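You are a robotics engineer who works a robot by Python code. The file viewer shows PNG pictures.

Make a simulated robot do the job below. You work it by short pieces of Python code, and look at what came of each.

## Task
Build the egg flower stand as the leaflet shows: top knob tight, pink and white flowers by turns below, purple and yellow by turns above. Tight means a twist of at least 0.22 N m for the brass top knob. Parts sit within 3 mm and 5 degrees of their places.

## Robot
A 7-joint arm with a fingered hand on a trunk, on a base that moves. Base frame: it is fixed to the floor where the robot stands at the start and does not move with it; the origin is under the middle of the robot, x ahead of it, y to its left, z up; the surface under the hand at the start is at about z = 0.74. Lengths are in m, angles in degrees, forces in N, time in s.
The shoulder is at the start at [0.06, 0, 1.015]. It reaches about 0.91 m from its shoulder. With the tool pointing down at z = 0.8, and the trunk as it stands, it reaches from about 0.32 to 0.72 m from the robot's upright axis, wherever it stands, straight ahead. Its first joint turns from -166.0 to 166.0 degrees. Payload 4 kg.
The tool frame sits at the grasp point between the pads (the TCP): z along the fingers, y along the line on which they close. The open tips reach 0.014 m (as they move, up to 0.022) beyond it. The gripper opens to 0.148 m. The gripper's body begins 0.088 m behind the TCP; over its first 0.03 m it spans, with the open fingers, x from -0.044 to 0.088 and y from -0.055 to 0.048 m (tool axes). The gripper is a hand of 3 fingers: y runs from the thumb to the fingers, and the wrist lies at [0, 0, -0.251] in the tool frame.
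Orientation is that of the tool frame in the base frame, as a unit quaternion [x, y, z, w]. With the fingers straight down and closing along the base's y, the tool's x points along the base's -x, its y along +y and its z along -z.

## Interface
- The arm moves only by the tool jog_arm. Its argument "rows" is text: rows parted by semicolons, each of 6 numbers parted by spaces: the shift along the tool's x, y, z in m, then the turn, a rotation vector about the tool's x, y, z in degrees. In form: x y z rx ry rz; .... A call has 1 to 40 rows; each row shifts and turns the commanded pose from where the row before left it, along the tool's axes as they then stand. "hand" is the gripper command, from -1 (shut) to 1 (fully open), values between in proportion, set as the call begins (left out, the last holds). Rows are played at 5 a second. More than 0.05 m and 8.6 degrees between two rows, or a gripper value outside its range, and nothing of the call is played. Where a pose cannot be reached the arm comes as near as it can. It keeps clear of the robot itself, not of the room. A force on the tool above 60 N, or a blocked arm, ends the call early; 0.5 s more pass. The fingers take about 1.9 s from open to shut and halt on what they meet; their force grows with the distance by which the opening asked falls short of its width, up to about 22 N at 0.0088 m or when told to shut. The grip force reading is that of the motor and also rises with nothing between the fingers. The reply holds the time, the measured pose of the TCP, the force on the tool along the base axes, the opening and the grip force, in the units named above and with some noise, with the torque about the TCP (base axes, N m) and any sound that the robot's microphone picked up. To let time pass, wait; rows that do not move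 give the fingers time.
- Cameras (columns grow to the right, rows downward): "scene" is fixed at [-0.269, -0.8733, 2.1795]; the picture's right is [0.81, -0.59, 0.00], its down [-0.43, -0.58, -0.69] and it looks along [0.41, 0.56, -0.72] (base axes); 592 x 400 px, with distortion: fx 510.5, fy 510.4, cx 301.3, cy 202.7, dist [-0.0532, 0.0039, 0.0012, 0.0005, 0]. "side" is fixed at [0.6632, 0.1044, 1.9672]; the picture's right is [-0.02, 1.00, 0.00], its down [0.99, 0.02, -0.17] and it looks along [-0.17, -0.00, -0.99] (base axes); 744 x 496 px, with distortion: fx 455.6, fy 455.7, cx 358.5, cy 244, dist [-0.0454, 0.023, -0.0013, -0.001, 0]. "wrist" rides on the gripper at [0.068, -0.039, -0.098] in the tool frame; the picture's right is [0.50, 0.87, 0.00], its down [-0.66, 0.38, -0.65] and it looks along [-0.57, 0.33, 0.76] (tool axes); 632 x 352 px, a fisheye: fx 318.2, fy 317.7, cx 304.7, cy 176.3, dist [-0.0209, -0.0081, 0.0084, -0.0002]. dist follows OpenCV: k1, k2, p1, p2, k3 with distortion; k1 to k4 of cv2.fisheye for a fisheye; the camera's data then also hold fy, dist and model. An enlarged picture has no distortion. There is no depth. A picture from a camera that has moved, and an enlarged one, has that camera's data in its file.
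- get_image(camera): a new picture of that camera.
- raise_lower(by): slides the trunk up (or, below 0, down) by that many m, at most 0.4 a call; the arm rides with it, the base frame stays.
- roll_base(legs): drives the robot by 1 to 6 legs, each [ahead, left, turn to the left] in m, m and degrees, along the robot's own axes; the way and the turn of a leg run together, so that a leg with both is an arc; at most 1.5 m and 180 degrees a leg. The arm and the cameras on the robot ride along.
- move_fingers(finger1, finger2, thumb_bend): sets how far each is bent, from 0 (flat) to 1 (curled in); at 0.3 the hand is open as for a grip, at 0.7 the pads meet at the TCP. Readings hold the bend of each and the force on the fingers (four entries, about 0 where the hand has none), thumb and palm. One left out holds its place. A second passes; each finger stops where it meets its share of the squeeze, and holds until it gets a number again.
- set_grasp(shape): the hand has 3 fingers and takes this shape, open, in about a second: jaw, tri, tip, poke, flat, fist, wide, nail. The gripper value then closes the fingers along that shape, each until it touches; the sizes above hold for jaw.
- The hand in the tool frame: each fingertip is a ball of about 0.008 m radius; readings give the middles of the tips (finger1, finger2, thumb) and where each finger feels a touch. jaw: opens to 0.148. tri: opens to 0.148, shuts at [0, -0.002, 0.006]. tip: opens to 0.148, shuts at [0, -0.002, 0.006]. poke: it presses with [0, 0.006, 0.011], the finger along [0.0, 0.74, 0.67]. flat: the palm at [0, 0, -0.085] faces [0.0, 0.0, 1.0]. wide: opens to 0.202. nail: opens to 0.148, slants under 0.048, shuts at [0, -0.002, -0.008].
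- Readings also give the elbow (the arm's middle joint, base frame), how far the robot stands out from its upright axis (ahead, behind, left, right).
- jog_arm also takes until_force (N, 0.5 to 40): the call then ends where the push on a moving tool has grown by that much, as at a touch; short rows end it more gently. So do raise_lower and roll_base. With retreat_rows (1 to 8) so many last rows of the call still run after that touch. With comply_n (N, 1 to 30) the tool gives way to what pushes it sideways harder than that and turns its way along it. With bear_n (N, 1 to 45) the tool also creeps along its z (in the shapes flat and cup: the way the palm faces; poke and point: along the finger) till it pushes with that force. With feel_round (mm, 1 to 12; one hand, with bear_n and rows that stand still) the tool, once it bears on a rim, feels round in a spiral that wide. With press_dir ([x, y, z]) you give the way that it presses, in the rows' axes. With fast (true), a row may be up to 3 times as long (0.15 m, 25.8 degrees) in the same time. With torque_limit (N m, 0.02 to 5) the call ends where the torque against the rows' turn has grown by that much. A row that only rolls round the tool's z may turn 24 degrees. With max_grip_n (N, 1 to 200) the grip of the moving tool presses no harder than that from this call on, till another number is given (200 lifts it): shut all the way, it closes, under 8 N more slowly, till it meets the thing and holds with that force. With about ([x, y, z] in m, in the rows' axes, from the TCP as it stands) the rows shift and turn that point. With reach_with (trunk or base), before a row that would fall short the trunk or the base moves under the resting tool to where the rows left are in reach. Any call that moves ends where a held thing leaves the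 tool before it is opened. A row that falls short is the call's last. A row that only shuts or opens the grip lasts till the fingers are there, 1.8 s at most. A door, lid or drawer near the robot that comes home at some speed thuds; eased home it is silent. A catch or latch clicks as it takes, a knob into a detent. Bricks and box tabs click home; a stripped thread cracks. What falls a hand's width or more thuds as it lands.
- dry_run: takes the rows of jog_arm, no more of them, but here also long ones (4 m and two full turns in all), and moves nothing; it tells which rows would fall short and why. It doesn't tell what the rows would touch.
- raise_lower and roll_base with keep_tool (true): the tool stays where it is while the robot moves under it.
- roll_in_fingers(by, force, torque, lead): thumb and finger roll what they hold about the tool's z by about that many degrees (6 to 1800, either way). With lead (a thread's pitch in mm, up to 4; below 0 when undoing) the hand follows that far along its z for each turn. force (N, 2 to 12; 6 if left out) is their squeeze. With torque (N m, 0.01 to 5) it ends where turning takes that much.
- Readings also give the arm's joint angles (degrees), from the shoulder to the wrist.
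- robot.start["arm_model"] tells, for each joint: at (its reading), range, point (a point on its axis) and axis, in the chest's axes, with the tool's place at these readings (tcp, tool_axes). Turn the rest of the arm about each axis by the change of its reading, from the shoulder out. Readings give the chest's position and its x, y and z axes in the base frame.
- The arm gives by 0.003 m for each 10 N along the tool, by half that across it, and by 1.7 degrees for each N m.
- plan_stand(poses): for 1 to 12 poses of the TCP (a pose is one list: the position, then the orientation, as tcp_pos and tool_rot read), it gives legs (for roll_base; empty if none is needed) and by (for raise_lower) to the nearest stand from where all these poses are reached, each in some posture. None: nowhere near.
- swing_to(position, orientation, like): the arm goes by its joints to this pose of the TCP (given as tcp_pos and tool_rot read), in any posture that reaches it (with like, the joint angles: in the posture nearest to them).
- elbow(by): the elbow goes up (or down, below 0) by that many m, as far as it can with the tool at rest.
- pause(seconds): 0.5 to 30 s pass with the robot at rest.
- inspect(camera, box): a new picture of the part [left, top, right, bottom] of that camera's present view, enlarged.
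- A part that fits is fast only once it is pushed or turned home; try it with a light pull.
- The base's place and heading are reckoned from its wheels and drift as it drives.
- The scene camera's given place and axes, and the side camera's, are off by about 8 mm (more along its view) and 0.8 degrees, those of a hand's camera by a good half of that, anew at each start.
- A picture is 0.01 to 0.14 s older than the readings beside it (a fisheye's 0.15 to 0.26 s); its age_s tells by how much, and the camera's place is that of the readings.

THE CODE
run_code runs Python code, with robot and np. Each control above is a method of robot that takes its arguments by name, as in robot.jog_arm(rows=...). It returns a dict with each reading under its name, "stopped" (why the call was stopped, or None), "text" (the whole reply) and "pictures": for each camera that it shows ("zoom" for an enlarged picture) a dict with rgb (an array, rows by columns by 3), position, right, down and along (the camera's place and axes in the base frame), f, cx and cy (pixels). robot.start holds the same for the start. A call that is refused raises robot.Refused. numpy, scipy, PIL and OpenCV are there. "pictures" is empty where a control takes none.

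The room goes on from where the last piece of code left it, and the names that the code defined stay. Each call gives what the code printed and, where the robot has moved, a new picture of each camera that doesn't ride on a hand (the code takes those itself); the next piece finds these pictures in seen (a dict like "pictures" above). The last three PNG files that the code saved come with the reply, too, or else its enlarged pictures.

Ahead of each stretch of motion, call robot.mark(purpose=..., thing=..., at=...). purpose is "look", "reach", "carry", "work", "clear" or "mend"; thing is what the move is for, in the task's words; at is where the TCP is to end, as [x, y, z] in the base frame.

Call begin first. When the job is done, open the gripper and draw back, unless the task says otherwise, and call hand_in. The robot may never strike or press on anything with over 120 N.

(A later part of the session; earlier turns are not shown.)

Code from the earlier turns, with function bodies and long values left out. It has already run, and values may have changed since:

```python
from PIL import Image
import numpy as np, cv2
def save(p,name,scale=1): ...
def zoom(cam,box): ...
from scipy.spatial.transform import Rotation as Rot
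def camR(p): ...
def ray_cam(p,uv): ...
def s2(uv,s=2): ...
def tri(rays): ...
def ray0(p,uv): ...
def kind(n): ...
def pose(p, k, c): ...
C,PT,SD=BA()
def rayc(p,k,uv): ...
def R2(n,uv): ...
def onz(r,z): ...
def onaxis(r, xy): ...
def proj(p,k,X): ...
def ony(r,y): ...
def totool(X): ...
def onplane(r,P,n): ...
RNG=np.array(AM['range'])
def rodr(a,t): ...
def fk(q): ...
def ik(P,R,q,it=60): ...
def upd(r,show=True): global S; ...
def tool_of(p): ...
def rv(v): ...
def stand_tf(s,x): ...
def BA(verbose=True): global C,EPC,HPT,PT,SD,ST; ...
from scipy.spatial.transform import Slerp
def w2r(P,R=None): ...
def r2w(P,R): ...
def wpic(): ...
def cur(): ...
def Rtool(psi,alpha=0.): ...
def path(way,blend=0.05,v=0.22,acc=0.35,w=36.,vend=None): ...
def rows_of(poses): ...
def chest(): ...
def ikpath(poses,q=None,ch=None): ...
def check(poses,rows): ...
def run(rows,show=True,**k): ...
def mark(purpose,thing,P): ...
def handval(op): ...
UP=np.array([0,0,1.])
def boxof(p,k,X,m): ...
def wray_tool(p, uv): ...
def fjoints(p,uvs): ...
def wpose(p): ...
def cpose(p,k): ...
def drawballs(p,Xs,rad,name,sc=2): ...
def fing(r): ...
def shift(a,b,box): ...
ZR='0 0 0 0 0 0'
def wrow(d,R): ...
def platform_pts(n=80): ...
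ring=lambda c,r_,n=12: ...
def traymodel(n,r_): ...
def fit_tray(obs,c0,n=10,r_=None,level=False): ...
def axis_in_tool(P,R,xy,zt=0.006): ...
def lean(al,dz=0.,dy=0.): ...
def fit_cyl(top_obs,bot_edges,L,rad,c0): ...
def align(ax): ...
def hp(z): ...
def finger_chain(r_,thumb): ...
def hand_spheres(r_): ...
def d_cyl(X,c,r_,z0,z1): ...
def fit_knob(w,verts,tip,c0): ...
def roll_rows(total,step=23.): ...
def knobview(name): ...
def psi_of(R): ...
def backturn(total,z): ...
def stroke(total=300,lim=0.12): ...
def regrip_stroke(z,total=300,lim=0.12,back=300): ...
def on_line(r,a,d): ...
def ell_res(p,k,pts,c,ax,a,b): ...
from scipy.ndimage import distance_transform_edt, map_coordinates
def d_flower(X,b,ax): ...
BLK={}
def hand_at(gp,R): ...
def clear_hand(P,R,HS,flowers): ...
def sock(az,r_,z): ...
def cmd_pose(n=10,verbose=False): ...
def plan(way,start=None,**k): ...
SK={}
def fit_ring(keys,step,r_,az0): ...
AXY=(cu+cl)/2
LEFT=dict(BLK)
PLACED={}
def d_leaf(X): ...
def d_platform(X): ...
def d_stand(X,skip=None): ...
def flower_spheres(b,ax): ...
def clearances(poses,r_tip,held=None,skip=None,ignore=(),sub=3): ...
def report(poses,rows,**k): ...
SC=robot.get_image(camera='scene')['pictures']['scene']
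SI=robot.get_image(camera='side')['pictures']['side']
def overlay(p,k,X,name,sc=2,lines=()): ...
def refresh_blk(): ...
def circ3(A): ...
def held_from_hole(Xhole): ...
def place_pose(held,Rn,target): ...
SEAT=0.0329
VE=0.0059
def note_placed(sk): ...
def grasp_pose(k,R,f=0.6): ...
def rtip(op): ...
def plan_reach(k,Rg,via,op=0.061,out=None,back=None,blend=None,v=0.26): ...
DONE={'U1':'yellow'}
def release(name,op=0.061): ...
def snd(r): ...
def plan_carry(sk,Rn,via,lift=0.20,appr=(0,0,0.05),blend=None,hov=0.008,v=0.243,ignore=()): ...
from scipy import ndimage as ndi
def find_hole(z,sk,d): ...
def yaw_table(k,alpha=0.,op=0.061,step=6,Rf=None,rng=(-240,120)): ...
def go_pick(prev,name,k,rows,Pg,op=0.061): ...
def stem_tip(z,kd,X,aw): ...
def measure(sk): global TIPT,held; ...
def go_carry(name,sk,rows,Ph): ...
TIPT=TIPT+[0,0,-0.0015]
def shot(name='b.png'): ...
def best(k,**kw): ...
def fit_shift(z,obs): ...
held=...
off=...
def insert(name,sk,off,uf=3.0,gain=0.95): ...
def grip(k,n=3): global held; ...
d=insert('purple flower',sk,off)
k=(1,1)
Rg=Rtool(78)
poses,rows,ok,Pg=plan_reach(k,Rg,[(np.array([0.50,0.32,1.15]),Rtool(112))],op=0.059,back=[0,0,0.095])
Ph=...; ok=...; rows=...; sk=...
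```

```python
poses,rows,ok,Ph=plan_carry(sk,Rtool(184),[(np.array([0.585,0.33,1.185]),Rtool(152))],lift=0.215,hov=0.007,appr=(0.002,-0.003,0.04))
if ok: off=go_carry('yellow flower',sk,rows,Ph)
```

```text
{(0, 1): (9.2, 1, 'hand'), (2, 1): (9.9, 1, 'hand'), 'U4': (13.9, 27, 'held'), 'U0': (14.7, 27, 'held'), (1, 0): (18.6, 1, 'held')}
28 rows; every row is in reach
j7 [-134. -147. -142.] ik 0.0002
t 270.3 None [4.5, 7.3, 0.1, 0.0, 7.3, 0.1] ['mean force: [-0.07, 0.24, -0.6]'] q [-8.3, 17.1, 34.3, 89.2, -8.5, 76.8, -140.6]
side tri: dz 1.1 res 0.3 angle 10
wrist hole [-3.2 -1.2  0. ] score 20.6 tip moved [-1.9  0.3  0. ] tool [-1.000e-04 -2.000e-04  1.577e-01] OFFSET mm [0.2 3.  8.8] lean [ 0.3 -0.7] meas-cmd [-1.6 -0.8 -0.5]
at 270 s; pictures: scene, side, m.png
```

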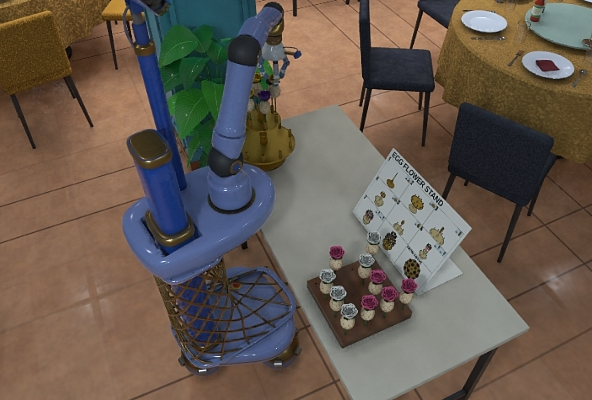

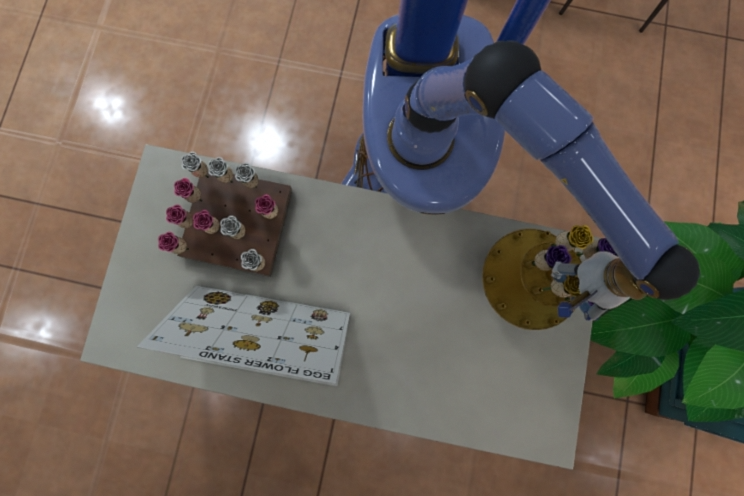

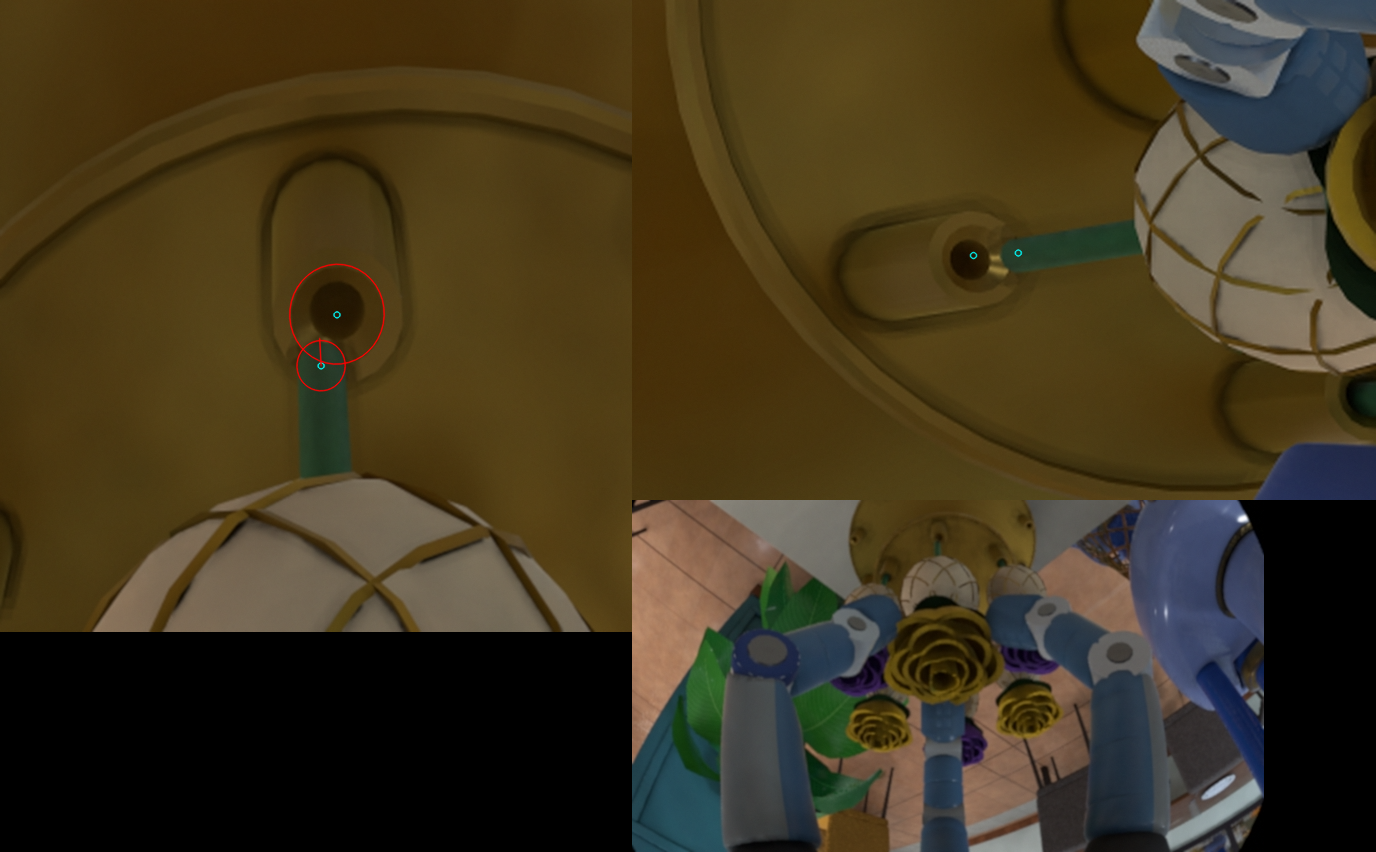

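```python
d=insert('yellow flower',sk,off+[0.0002,-0.0002,0.0007]); shot()
if d[2]<-0.027: note_placed(sk); DONE[sk]='yellow'
def find_hole(z,sk,d):
    H=SK[sk]+[0,0,-0.002]; t_=np.linspace(0,6.283,60,endpoint=False); rg=np.c_[np.cos(t_),np.sin(t_),0*t_]
    im=ndi.gaussian_filter(z['rgb'].astype(float),1.2); g=im[...,0]; green=ndi.binary_dilation((im[...,1]>im[...,0]*1.1),iterations=5).astype(float)
    def sc(dx,dy):
        c=H+[dx,dy,0]; u=proj(z,'wrist',np.r_[c+rg*0.0025,c+rg*0.0035]); v=map_coordinates(g,[u[:,1],u[:,0]],order=1,mode='nearest'); gm=map_coordinates(green,[u[:,1],u[:,0]],order=0,mode='nearest')>0
        return np.clip(np.log((v[60:]+5)/(v[:60]+5)),-0.3,0.45)[~(gm[:60]|gm[60:])].sum()
    b=max((sc(x,y),x,y) for x in np.arange(-0.006,0.0061,0.0004) for y in np.arange(-0.006,0.0061,0.0004))
    b=max((sc(b[1]+x,b[2]+y),b[1]+x,b[2]+y) for x in np.arange(-0.0004,0.00041,0.0001) for y in np.arange(-0.0004,0.00041,0.0001))
    return np.array([b[1],b[2],0]),b[0]
```

```text
t 273.1 stopped in row 12: t of 12 | F [0.1, 0.0, 1.3] tip centre vs socket top mm [  0.4   0.2 -31.8] by camera [ -2.6  -0.2 -31.7] [4.2, 7.7, 0.0, 0.1, 7.7, 0.0] []
at 273 s; pictures: scene, side, b.png
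```

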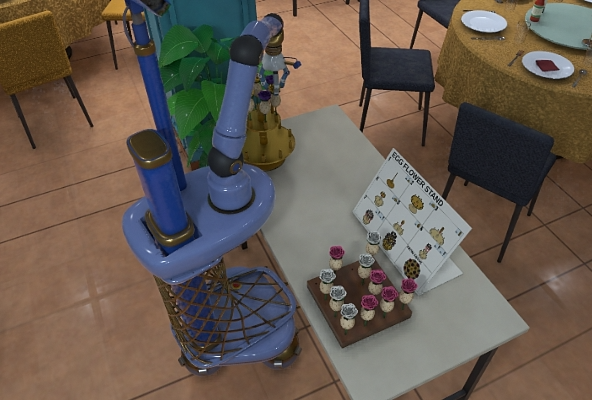

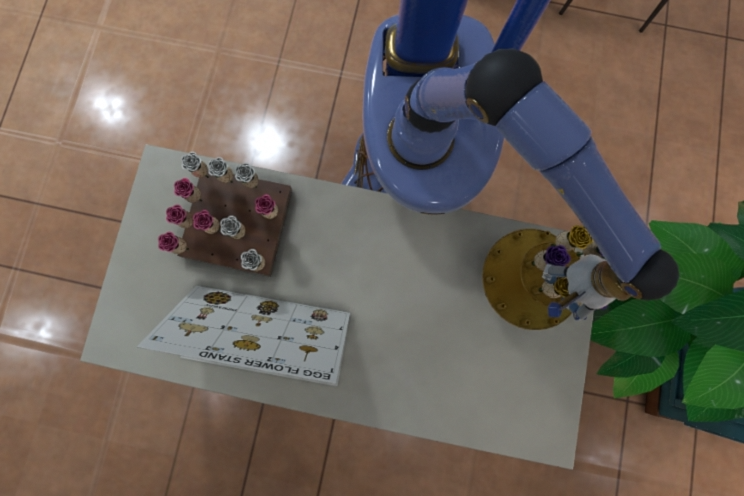

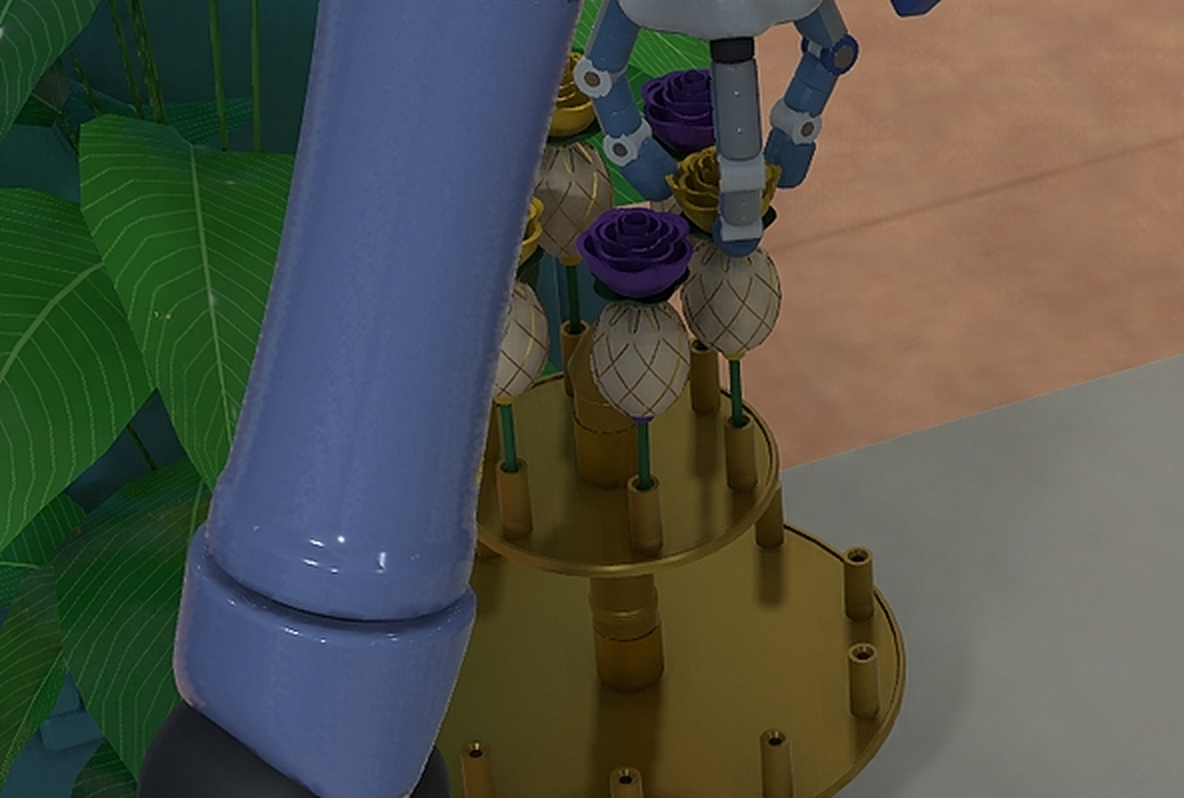

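```python
print([k_ for k_ in PT if not k_.startswith('F')])
za=zoom('side',[520,160,744,420]); zb=zoom('scene',[130,0,330,190]); save(za,'a.png',2); save(zb,'b.png',2)
```

```text
['B0', 'B1', 'B2', 'B3', 'B4', 'B5', 'B6', 'B7', 'B8', 'B9', 'Bhub', 'S0', 'S1', 'S2', 'S3', 'S4', 'S5', 'Shub', 'spacer', 'knob', 'collar', 'blkA', 'h00', 'h01', 'h02', 'h03', 'rod', 'U2', 'U1', 'U0', 'U3', 'U4', 'L6', 'L7', 'tip', 'U5', 'L9', 'L8', 'L5']
at 273 s; pictures: a.png, b.png
```

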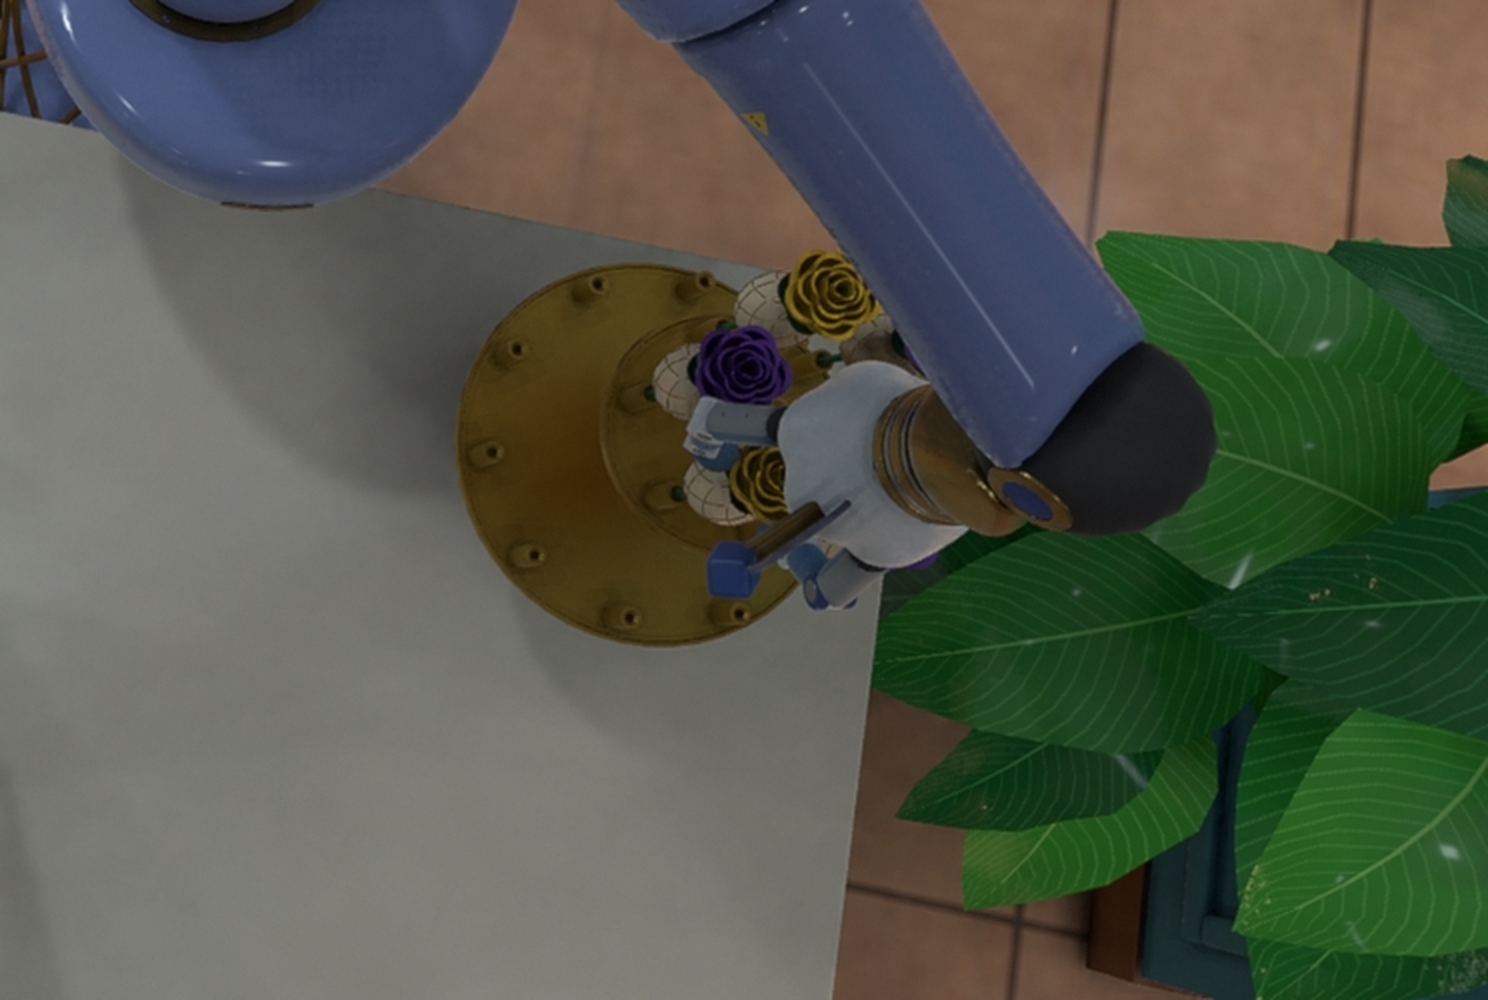

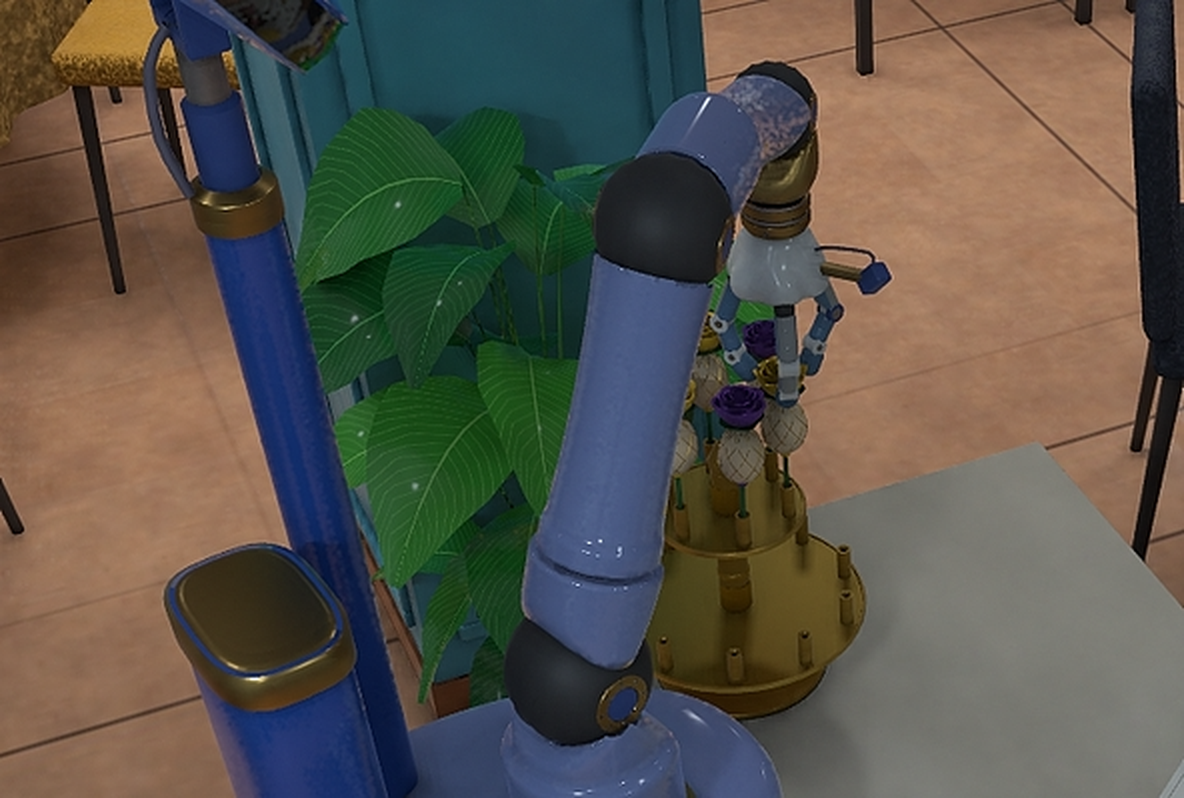

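```python
for nm,(u1,u2) in {'tip':((1100,237),(400,587)),'glint':((1323,345),(415,485)),'tip2':((1333,245),(415,388))}.items():
    X,e=tri([rayc(za,'side',s2(u1)),rayc(zb,'scene',s2(u2))]); print(nm,X.round(3),np.round(e,4))
# visual hull of the plant near the stand
def gmask(p):
    im=p['rgb'].astype(float); return ndi.binary_dilation((im[...,1]>im[...,0]*1.25)&(im[...,1]>im[...,2]*1.1),iterations=1)
m1,m2=gmask(SI),gmask(SC)
G3=np.stack(np.meshgrid(np.arange(0.3,0.8,0.01),np.arange(0.6,1.0,0.01),np.arange(0.8,1.4,0.01),indexing='ij'),-1).reshape(-1,3)
def inm(m,p,kd):
    u=np.rint(proj(p,kd,G3)).astype(int); okk=(u[:,0]>=0)&(u[:,0]<m.shape[1])&(u[:,1]>=0)&(u[:,1]<m.shape[0]); o=np.ones(len(u),bool); o[okk]=m[u[okk,1],u[okk,0]]; return o
H_=G3[inm(m1,SI,'side')&inm(m2,SC,'scene')]
for z0 in np.arange(0.8,1.4,0.1):
    h=H_[(H_[:,2]>=z0)&(H_[:,2]<z0+0.1)]
    if len(h): print(round(z0,1),'min y',h[:,1].min().round(2),h[h[:,1].argmin()].round(2))
```

```text
tip [0.343 0.98  0.649] [0.0028 0.0028]
glint [0.433 1.124 0.67 ] [0.0092 0.0092]
tip2 [0.404 0.963 0.901] [0.0009 0.0009]
0.8 min y 0.68 [0.53 0.68 0.89]
0.9 min y 0.63 [0.53 0.63 0.99]
1.0 min y 0.6 [0.51 0.6  1.06]
1.1 min y 0.6 [0.57 0.6  1.14]
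1.2 min y 0.6 [0.48 0.6  1.22]
1.3 min y 0.6 [0.63 0.6  1.39]
at 273 s; pictures: none, as the robot has not moved
```

```python
def hv(az): return np.array([np.cos(np.radians(az)),np.sin(np.radians(az)),0])
def Rlean(az,al,rho): return rv(np.cross(UP,hv(az))*np.radians(al))@Rtool(az+rho)
def azs(sk): v=SK[sk][:2]-AXY; return np.degrees(np.arctan2(v[1],v[0]))%360
def HSx(r_):
    H=hand_spheres(r_); H[H[:,3]<0.0096,3]-=0.0005; return H
def place_clear(sk,R,nb,gh=0.157,op=0.056):
    b=SK[sk]+[0,0,-SEAT-VE]; P=hand_at(b+UP*gh,R); up_=[v for k_,v in PLACED.items() if k_[0]=='U' and np.linalg.norm(v[0][:2]-b[:2])<0.13]
    lo=[(SK[n]+[0,0,-SEAT-VE],UP) for n in nb]; Hc,Ho=HSx(0.0283),HSx(rtip(op))
    cu=min(clear_hand(P+[0,0,dz],R,Hc,up_) for dz in (0,0.015,0.03,0.045))
    ret=-R[:,2]+0.35*hv(azs(sk)); ret/=np.linalg.norm(ret)
    cu2=min(clear_hand(P+ret*s,R,Ho,up_) for s in (0,0.02,0.04))
    X=P+Ho[:,:3]@R.T; cs=(d_stand(X,sk)-Ho[:,3]).min()
    return [round(1000*float(x),1) for x in (cu,cu2,cs,clear_hand(P,R,Hc,lo),clear_hand(P,R,Ho,lo))]
for sk in ['L2','L1']:
    m=int(sk[1]); print(sk,azs(sk))
    for al in (12,16,20,25):
        for rho in (180,-60,0,-120,-90,150,210):
            print('  al',al,'rho',rho,[place_clear(sk,Rlean(azs(sk),al,rho),['L%d'%((m+s)%10)])[i] for s,ii in ((1,(0,1,2,3,4)),(-1,(3,4))) for i in ii])
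```

```text
L2 93.18188825151546
  al 12 rho 180 [12.4, 14.6, 27.0, 5.2, 1.4, 5.2, 1.4]
  al 12 rho -60 [12.4, 14.6, 27.0, 8.8, 4.3, 5.2, 1.4]
  al 12 rho 0 [-5.9, -7.6, 18.6, 21.3, 20.4, 21.3, 20.4]
  al 12 rho -120 [-5.9, -7.3, 18.6, 22.4, 21.1, 21.3, 20.4]
  al 12 rho -90 [-10.6, -12.4, 14.0, 9.4, 4.8, 18.3, 17.0]
  al 12 rho 150 [-10.6, -12.4, 14.0, 5.3, 1.6, 18.3, 17.0]
  al 12 rho 210 [-1.6, -4.0, 24.2, 18.3, 17.0, 5.3, 1.6]
  al 16 rho 180 [13.7, 20.0, 27.4, 5.9, 2.3, 5.9, 2.3]
  al 16 rho -60 [13.7, 20.0, 27.4, 9.5, 4.4, 5.9, 2.3]
  al 16 rho 0 [-4.1, -6.0, 19.7, 21.4, 20.6, 21.5, 20.6]
  al 16 rho -120 [-4.1, -5.7, 19.7, 22.6, 21.3, 21.5, 20.6]
  al 16 rho -90 [-6.7, -8.6, 15.7, 9.7, 5.1, 19.0, 17.8]
  al 16 rho 150 [-6.7, -8.6, 15.7, 5.7, 1.9, 19.0, 17.8]
  al 16 rho 210 [2.3, -0.5, 26.2, 19.0, 17.8, 5.7, 1.9]
  al 20 rho 180 [15.0, 22.9, 27.9, 6.7, 3.3, 6.7, 3.3]
  al 20 rho -60 [15.0, 22.9, 27.9, 10.2, 4.6, 6.7, 3.3]
  al 20 rho 0 [-1.3, -3.4, 21.0, 21.6, 20.7, 21.6, 20.8]
  al 20 rho -120 [-1.3, -3.1, 21.0, 22.8, 21.5, 21.6, 20.8]
  al 20 rho -90 [-3.1, -5.0, 17.0, 10.0, 5.5, 19.7, 18.1]
  al 20 rho 150 [-3.1, -5.0, 17.0, 6.0, 2.1, 19.7, 18.1]
  al 20 rho 210 [6.0, 3.5, 28.4, 19.7, 18.1, 6.0, 2.2]
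  al 25 rho 180 [16.1, 26.1, 28.7, 7.6, 4.5, 7.6, 4.5]
  al 25 rho -60 [16.1, 26.1, 28.7, 11.0, 5.0, 7.6, 4.5]
  al 25 rho 0 [2.6, 0.6, 23.0, 21.8, 21.0, 21.8, 21.0]
  al 25 rho -120 [2.6, 0.7, 23.0, 23.1, 21.8, 21.8, 21.0]
  al 25 rho -90 [0.1, -0.2, 19.0, 10.4, 5.8, 20.8, 18.7]
  al 25 rho 150 [0.1, -0.2, 19.0, 6.3, 2.5, 20.8, 18.7]
  al 25 rho 210 [11.2, 8.7, 30.8, 20.8, 18.7, 6.4, 2.5]
L1 57.07828163947069
  al 12 rho 180 [8.9, 10.1, 26.8, 5.2, 1.3, 5.2, 1.4]
  al 12 rho -60 [8.9, 10.1, 26.8, 8.8, 4.3, 5.2, 1.4]
  al 12 rho 0 [-13.4, -15.4, 12.4, 21.3, 20.4, 21.2, 20.3]
  al 12 rho -120 [-13.4, -15.0, 12.4, 22.5, 21.2, 21.2, 20.3]
  al 12 rho -90 [5.3, 2.9, 27.2, 9.4, 4.9, 18.3, 17.0]
  al 12 rho 150 [5.3, 2.9, 27.2, 5.4, 1.6, 18.3, 17.0]
  al 12 rho 210 [-9.6, -10.0, 12.1, 18.3, 17.0, 5.3, 1.5]
  al 16 rho 180 [14.2, 17.3, 27.2, 5.9, 2.3, 5.9, 2.4]
  al 16 rho -60 [15.0, 17.3, 27.2, 9.5, 4.4, 5.9, 2.4]
  al 16 rho 0 [-10.8, -13.8, 13.7, 21.5, 20.6, 21.4, 20.5]
  al 16 rho -120 [-10.9, -13.2, 13.7, 22.7, 21.4, 21.4, 20.5]
  al 16 rho -90 [9.1, 6.2, 27.9, 9.8, 5.2, 19.0, 17.8]
  al 16 rho 150 [9.1, 6.2, 27.9, 5.7, 1.9, 19.0, 17.8]
  al 16 rho 210 [-6.6, -7.4, 13.3, 18.9, 17.7, 5.6, 1.8]
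  al 20 rho 180 [14.8, 24.8, 27.7, 6.7, 3.3, 6.7, 3.3]
  al 20 rho -60 [15.9, 24.8, 27.7, 10.2, 4.5, 6.7, 3.3]
  al 20 rho 0 [-7.9, -10.4, 15.3, 21.7, 20.8, 21.6, 20.7]
  al 20 rho -120 [-7.9, -10.0, 15.3, 22.9, 21.6, 21.6, 20.7]
  al 20 rho -90 [12.8, 10.1, 28.8, 10.1, 5.5, 19.8, 18.1]
  al 20 rho 150 [12.8, 10.1, 28.8, 6.0, 2.2, 19.8, 18.1]
  al 20 rho 210 [-3.5, -4.3, 14.7, 19.7, 18.1, 5.9, 2.1]
  al 25 rho 180 [15.8, 27.9, 28.5, 7.6, 4.5, 7.6, 4.5]
  al 25 rho -60 [16.2, 27.9, 28.5, 10.9, 4.9, 7.6, 4.5]
  al 25 rho 0 [-3.2, -5.8, 17.7, 21.9, 21.1, 21.8, 20.9]
  al 25 rho -120 [-3.3, -5.6, 17.7, 23.1, 21.8, 21.8, 20.9]
  al 25 rho -90 [15.2, 15.2, 30.2, 10.4, 5.9, 20.8, 18.7]
  al 25 rho 150 [15.2, 15.2, 30.2, 6.4, 2.5, 20.8, 18.7]
  al 25 rho 210 [-1.4, -0.2, 16.7, 20.7, 18.6, 6.3, 2.5]
at 273 s; pictures: none, as the robot has not moved
```

```python
AL=16.; GH=0.156
def pick_table(k,rho,op=0.060,azr=(-60,260),step=10):
    H=HSx(rtip(op)); fl=[v for kk,v in LEFT.items() if kk!=k and np.linalg.norm(v[0][:2]-BLK[k][0][:2])<0.22]; out=[]
    for az in range(azr[0],azr[1],step):
        R=Rlean(az,AL,rho); P=grasp_pose(k,R); X=P+H[:,:3]@R.T
        out.append((az,int(round(1000*min(clear_hand(P,R,H,fl),(d_leaf(X)-H[:,3]).min(),0.05)))))
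    return out
k=(3,0); print(pick_table(k,-60))
Rg=Rlean(100,AL,-60)
poses,rows,ok,Pg=plan_reach(k,Rg,[(np.array([0.565,0.33,1.15]),Rtool(150))],op=0.060,back=-Rg[:,2]*0.075)
print(np.round([p[0] for p in poses],3)[::2])
```

```text
[(-60, 28), (-50, 23), (-40, 20), (-30, 19), (-20, 20), (-10, 24), (0, 29), (10, 35), (20, 42), (30, 48), (40, 47), (50, 41), (60, 35), (70, 31), (80, 27), (90, 25), (100, 24), (110, 25), (120, 28), (130, 32), (140, 38), (150, 42), (160, 37), (170, 33), (180, 23), (190, 14), (200, 7), (210, 4), (220, 4), (230, 8), (240, 15), (250, 24)]
{(3, 0): (2.8, 28, 'hand'), 'U5': (3.5, 1, 'hand'), 'U0': (14.3, 1, 'hand'), 'U4': (15.6, 1, 'hand'), (2, 1): (24.0, 28, 'hand'), 'U1': (29.9, 1, 'hand')}
28 rows; every row is in reach
j7 [-139. -117.  -76.] ik 0.0001
[[ 0.578  0.506  1.098]
 [ 0.578  0.505  1.129]
 [ 0.576  0.474  1.156]
 [ 0.571  0.406  1.153]
 [ 0.565  0.338  1.143]
 [ 0.558  0.274  1.127]
 [ 0.551  0.214  1.107]
 [ 0.545  0.156  1.085]
 [ 0.538  0.097  1.063]
 [ 0.531  0.038  1.041]
 [ 0.524 -0.02   1.019]
 [ 0.517 -0.079  0.997]
 [ 0.513 -0.125  0.967]
 [ 0.514 -0.142  0.925]
 [ 0.515 -0.147  0.907]]
at 273 s; pictures: scene, side
```

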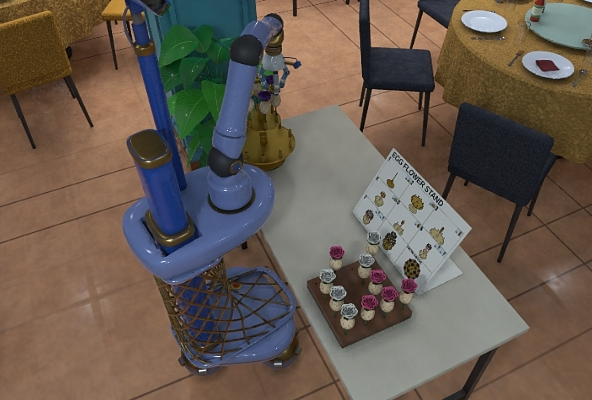

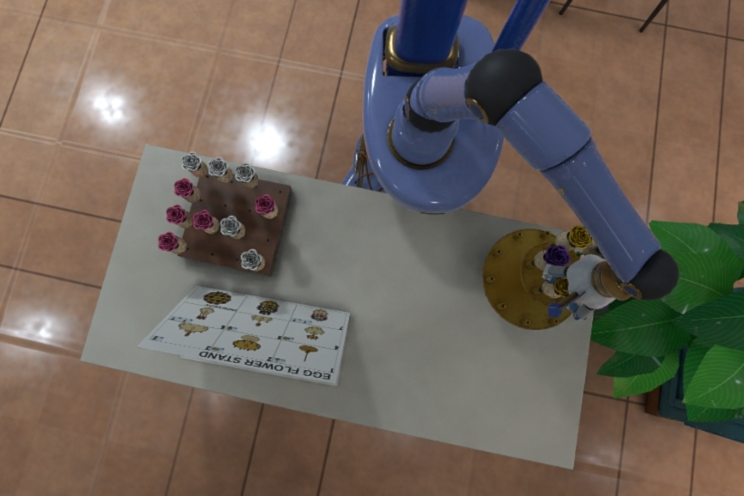

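```python
def grip(k,n=3):
    global held
    r=run([ZR]*n,show=False,hand=-1,max_grip_n=8); print('t',r['time'],'open',r['opening'],'grip',r['finger_force'],r['finger forces'],'tips',r['fingertips'],'touch',r.get('touch'),snd(r))
    W=wpic(); P,R=r2w(*tool_of(W)); Pc,Rc=cmd_pose(); Pm=Pc*0.7+P*0.3; b,a=BLK[k]; at=R.T@a
    h=R.T@(b+a*0.0296-Pm); tp=np.array(r['fingertips']); e1=np.cross(at,[1,0,0]); e1/=np.linalg.norm(e1); e2=np.cross(at,e1); B_=np.array([e1,e2,at])
    c,rr=circ3(tp@B_.T); g=np.r_[c,(tp@at).mean()]@B_
    X=P+R@h; uv=proj(W,'wrist',X)[0]; t0=max(0,uv[1]-20); z=zoom('wrist',[uv[0]-20,t0,uv[0]+20,t0+40]); overlay(z,'wrist',[X],'g.png',sc=1)
    ax=(g-h)/np.linalg.norm(g-h); held=(h-ax*0.0285,ax); LEFT.pop(k,None); print('held',held[0].round(4),held[1].round(3),'tips r',round(rr,4),'centre',g.round(4),'heights',((tp-held[0])@ax).round(4),'lean',np.degrees((R@ax)[:2]).round(1))
    A=Image.open('g.png'); im=Image.new('RGB',(632+352,352)); im.paste(Image.fromarray(W['rgb']),(0,0)); im.paste(A.resize((352,352)),(632,0)); im.save('g.png')
    return r
if ok and go_pick('yellow flower','white flower',k,rows,Pg,op=0.060):
    r=grip(k,3)
    za=zoom('side',[520,160,744,420]); zb=zoom('scene',[130,0,330,190]); save(za,'a.png',2); save(zb,'b.png',2)
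```

```text
released: open 0.0593 [0.1, 0.0, 0.0, 0.0, 0.0, 0.1] None ['mean force: [0.23, 0.06, 0.57]']
t 280.4 None F [-0.1, -1.1, -0.3] [0.1, 0.0, 0.0, 0.0, 0.0, 0.0] [] q [39.3, 31.9, -11.5, 111.5, -6.0, 23.4, -83.3] err mm [-0.4 -0.5  0.1]
t 282.0 open 0.0417 grip 8.1 [6.3, 7.0, 0.0, 0.0, 7.2, 0.0] tips [[0.024, 0.0137, 0.0043], [-0.0259, 0.0161, 0.006], [0.0006, -0.0267, 0.0056]] touch [[0.0192, 0.0107, 0.0062], [-0.0227, 0.0118, 0.0036], [-0.0024, -0.0214, 0.0039]] ['mean force: [-0.11, -0.09, 0.27]']
held [0.0388 0.02   0.1543] [-0.262 -0.12  -0.958] tips r 0.0279 centre [-0.0019  0.0013  0.0057] heights [0.1483 0.1595 0.158 ] lean [ 1.6 -0.4]
at 282 s; pictures: scene, side, g.png, a.png, b.png
```

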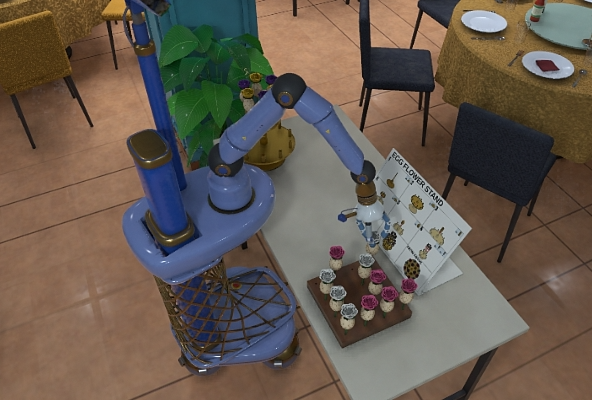

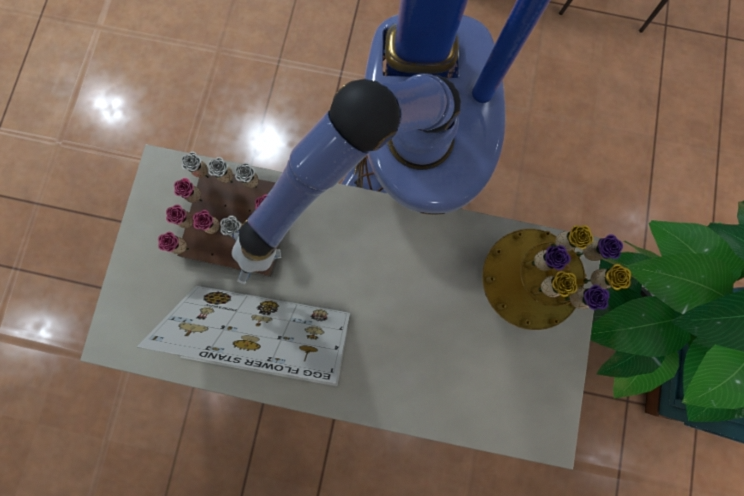

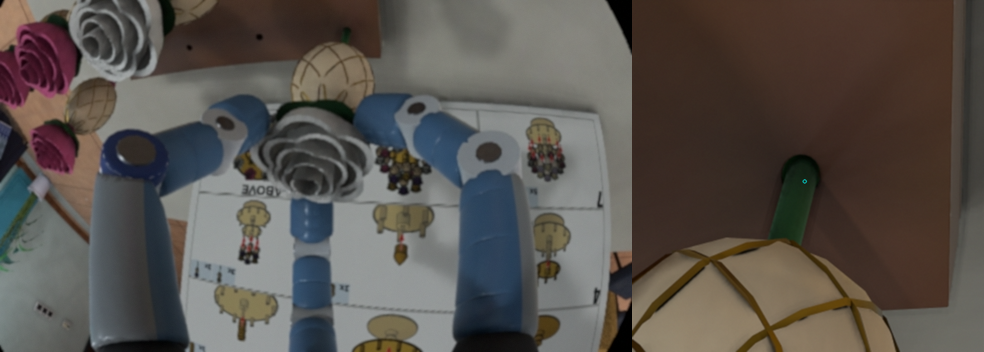

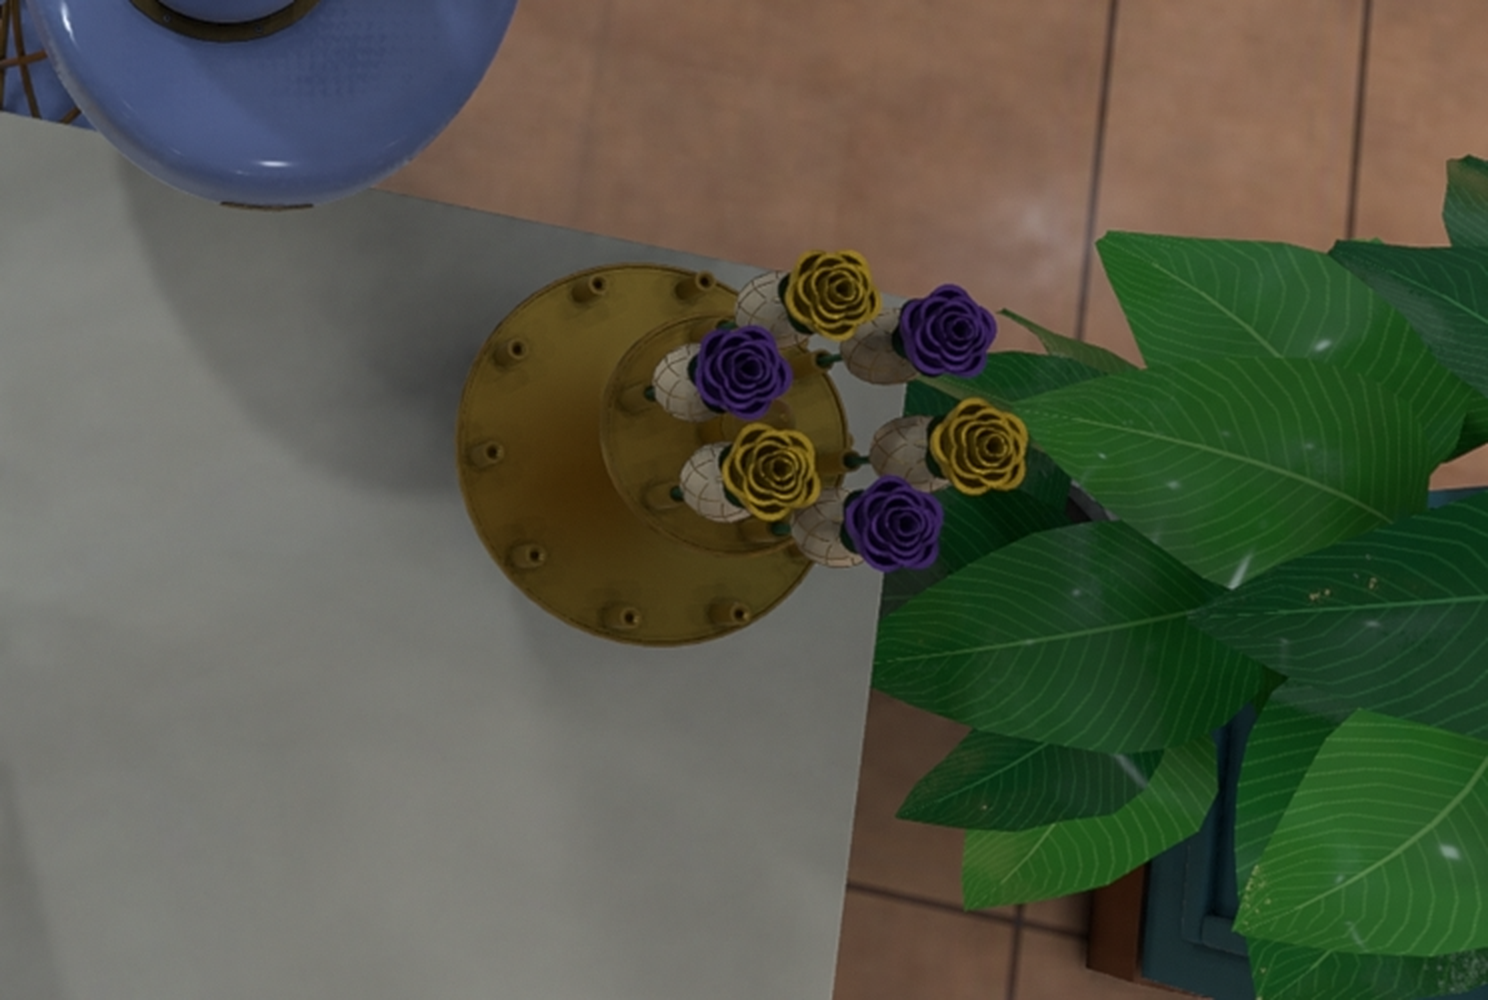

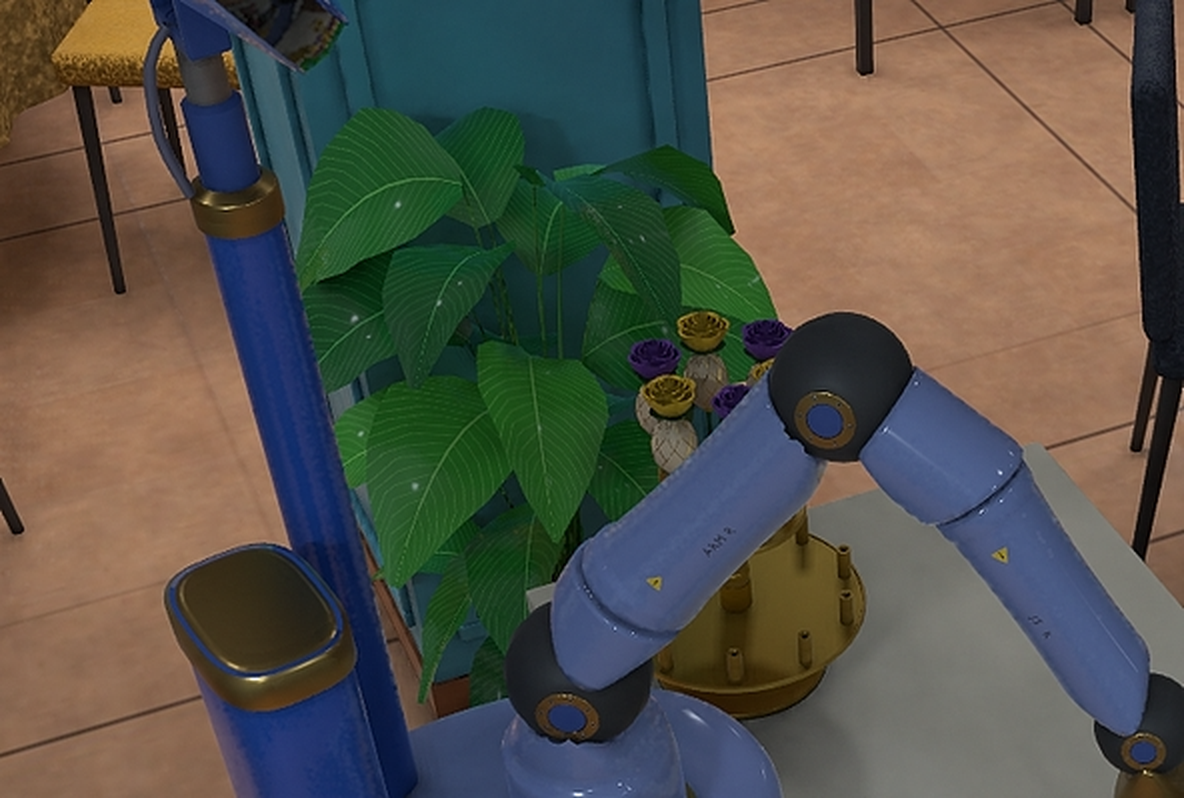

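```python
for nm,(u1,u2) in {'tip':((1010,405),(555,542)),'tip2':((1190,615),(672,322))}.items():
    X,e=tri([rayc(za,'side',s2(u1)),rayc(zb,'scene',s2(u2))]); print(nm,X.round(3),np.round(e,4))
def pol(az,r_,z): return np.r_[AXY+r_*hv(az)[:2],z]
def upright(Rn): return align(Rn@held[1])@Rn
def plan_carry(sk,Rn,via,lift=0.20,appr=(0,0,0.05),blend=None,hov=0.007,v=0.243,ignore=(),w=40.):
    P0,R0=cmd_pose(); up=R0@held[1]; up=(up/up[2]+UP)/2
    Ph,Rh=place_pose(held,Rn,SK[sk]+[0,0,hov+0.0025-VE])
    way=[(P0+up*lift,R0)]+via+[(Ph+np.array(appr),Rh),(Ph,Rh)]
    poses,rows=plan(way,start=(P0,R0),blend=blend or [0.04]+[0.12]*len(via)+[0.035],v=v,w=w,slow0=(0.026,0.06),slow1=(0.012,0.05))
    ok=report(poses,rows,r_tip=0.0283,held=held,skip=sk,ignore=ignore); q,e=ikpath(poses); print('j7',q[[0,len(q)//2,-1],6].round(0),'ik',round(e,4),'margins',np.minimum(q-RNG[:,0],RNG[:,1]-q).min(0).round(0))
    return poses,rows,ok,Ph
sk='L2'; RHO=-60; Rn=Rlean(azs(sk),AL,RHO)
via=[(np.array([0.49,0.30,1.07]),Rlean(110,AL,RHO)),(pol(190,0.185,1.07),Rlean(120,AL,RHO)),(pol(135,0.19,1.06),Rlean(110,AL,RHO))]
poses,rows,ok,Ph=plan_carry(sk,Rn,via,lift=0.085,appr=hv(azs(sk)+25)*0.018+[0,0,0.032])
print(np.round([p[0] for p in poses],3)[::2])
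```

```text
tip [0.487 0.855 0.724] [0.0002 0.0002]
tip2 [0.638 0.805 0.97 ] [0.0046 0.0046]
{'U1': (13.9, 32, 'hand'), 'stand': (21.0, 32, 'held'), 'U3': (22.9, 20, 'hand'), 'U2': (24.7, 32, 'hand')}
32 rows; every row is in reach
j7 [-78.  -5.  27.] ik 0.0002 margins [ 96.  72. 138.  10. 145.  27.  93.]
[[ 0.515 -0.148  0.907]
 [ 0.516 -0.148  0.927]
 [ 0.516 -0.147  0.965]
 [ 0.514 -0.101  1.   ]
 [ 0.508 -0.008  1.016]
 [ 0.503  0.085  1.032]
 [ 0.497  0.179  1.049]
 [ 0.483  0.273  1.062]
 [ 0.45   0.362  1.069]
 [ 0.402  0.445  1.07 ]
 [ 0.374  0.53   1.068]
 [ 0.376  0.586  1.066]
 [ 0.382  0.612  1.064]
 [ 0.414  0.666  1.06 ]
 [ 0.483  0.684  1.052]
 [ 0.524  0.674  1.031]
 [ 0.529  0.667  1.017]]
at 282 s; pictures: scene, side
```

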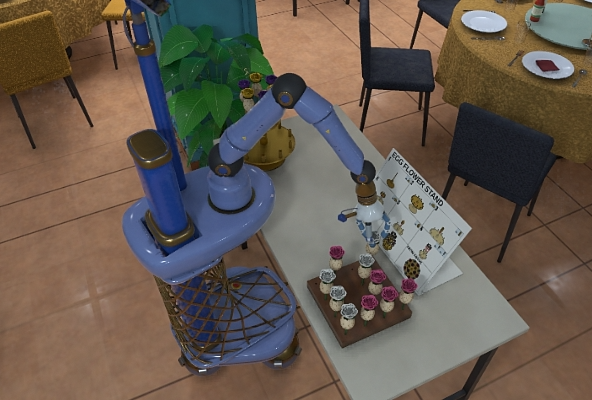

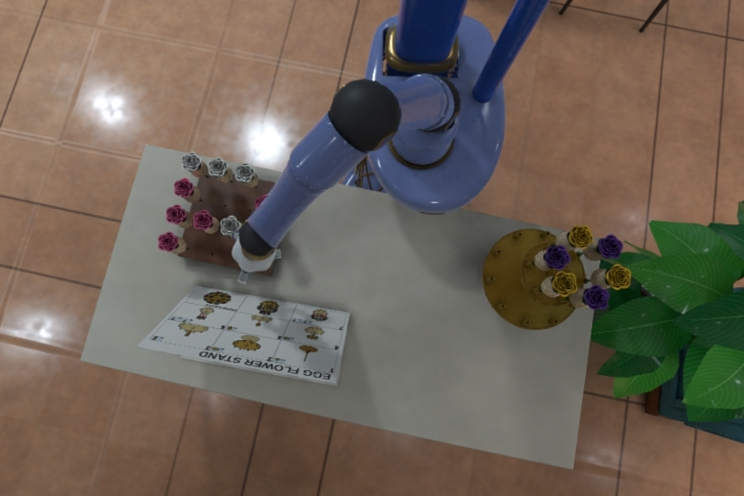

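```python
def path(way,blend=0.05,v=0.22,acc=0.35,w=36.,slow0=None,slow1=None):
    """way: [(P,R)] incl. start. Rounded corners, eased speed; returns the poses of the rows."""
    Ps=[np.asarray(a[0],float) for a in way]; n=len(Ps)
    bl=blend if np.ndim(blend) else [blend]*(n-2)
    L=[np.linalg.norm(Ps[i+1]-Ps[i]) for i in range(n-1)]
    sl=Slerp(np.arange(n),Rot.from_matrix([a[1] for a in way]))
    def lin(t):
        i=min(int(t),n-2); return Ps[i]+(Ps[i+1]-Ps[i])*(t-i), sl(t)
    P=[];Q=[];t0=0.
    for i in range(1,n):
        a=min(bl[i-1]/max(L[i-1],1e-6),0.5 if i>1 else 0.9) if i<n-1 else 0
        b=min(bl[i-1]/max(L[i],1e-6),0.5 if i<n-2 else 0.9) if i<n-1 else 0
        if (i-a-t0)*L[i-1]>2e-4 or i==n-1:
            m=int(np.clip((i-a-t0)*L[i-1]/0.002,2,60))
            for t in np.linspace(t0,i-a,m,endpoint=(i==n-1)):
                p,q=lin(t);P.append(p);Q.append(q)
        if i<n-1:
            (pa,qa),(pc,qc),(pb,qb)=lin(i-a),lin(i),lin(i+b); ra=(qc.inv()*qa).as_rotvec();rb=(qc.inv()*qb).as_rotvec()
            for s in np.linspace(0,1,30,endpoint=False):
                P.append((1-s)**2*pa+2*s*(1-s)*pc+s*s*pb);Q.append(qc*Rot.from_rotvec((1-s)**2*ra+s*s*rb))
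        t0=i+b
    P=np.array(P);Q=Rot.concatenate(Q); dl=np.linalg.norm(np.diff(P,axis=0),axis=1); da=np.degrees((Q[:-1].inv()*Q[1:]).magnitude())
    ds=np.maximum(np.maximum(dl,da*v/w),1e-9); s=np.r_[0,np.cumsum(ds)]
    T=np.diff(P,axis=0)/ds[:,None]; kap=np.r_[0,np.linalg.norm(np.diff(T,axis=0),axis=1)/np.maximum((ds[1:]+ds[:-1])/2,1e-5),0]
    vm=np.minimum(v,np.maximum(np.sqrt(acc*1.5/np.maximum(kap,1e-6)),0.03)); vm[0]=0.01;vm[-1]=0.005
    if slow0: vm[s<slow0[0]]=np.minimum(vm[s<slow0[0]],slow0[1])
    if slow1: vm[s>s[-1]-slow1[0]]=np.minimum(vm[s>s[-1]-slow1[0]],slow1[1])
    for i in range(1,len(s)): vm[i]=min(vm[i],np.sqrt(vm[i-1]**2+2*acc*ds[i-1]))
    for i in range(len(s)-2,-1,-1): vm[i]=min(vm[i],np.sqrt(vm[i+1]**2+2*acc*0.7*ds[i]))
    t=np.r_[0,np.cumsum(2*ds/(vm[1:]+vm[:-1]))]; N=max(1,int(np.ceil(t[-1]/0.2))); tt=np.linspace(0,t[-1],N+1)
    u=np.interp(tt,t,np.arange(len(t))); sq=Slerp(np.arange(len(t)),Q)(u).as_matrix()
    return [(np.array([np.interp(x,np.arange(len(t)),P[:,k]) for k in range(3)]),R) for x,R in zip(u,sq)]
via=[(np.array([0.49,0.30,1.07]),Rlean(110,AL,RHO)),(pol(192,0.192,1.07),Rlean(118,AL,RHO)),(pol(135,0.195,1.06),Rlean(108,AL,RHO))]
poses,rows,ok,Ph=plan_carry(sk,Rn,via,lift=0.085,appr=hv(azs(sk)+25)*0.018+[0,0,0.032],v=0.23)
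print((np.linalg.norm(np.diff([p[0] for p in poses],axis=0),axis=1)*1000).round(0))
if ok: off=go_carry('white flower',sk,rows,Ph)
```

```text
{'U1': (13.9, 30, 'hand'), 'stand': (21.0, 30, 'held'), 'U2': (24.7, 30, 'hand'), 'U3': (27.3, 21, 'hand')}
30 rows; every row is in reach
j7 [-78. -15.  27.] ik 0.0002 margins [ 96.  72. 138.  10. 145.  27.  93.]
[ 8. 12. 14. 27. 28. 35. 45. 45. 45. 45. 45. 45. 45. 45. 45. 45. 45. 45.
 45. 45. 45. 45. 45. 43. 36. 38. 29. 20. 11.  6.]
t 288.5 None [5.6, 7.4, 0.0, 0.1, 6.7, 0.0] ['mean force: [0.48, 0.11, -0.83]'] q [-38.4, 49.3, 39.9, 66.1, -36.8, 90.0, 43.5]
side tri: dz 10.4 res 2.9 angle 48
wrist hole [-2.5  0.9  0. ] score 26.9 tip moved [-6.3 -2.7  2.1] tool [0.031  0.0166 0.1507] OFFSET mm [ 1.6 -8.1 10.3] lean [-0.5  2.7] meas-cmd [-2.3 -0.4 -0.3]
at 289 s; pictures: scene, side, m.png
```

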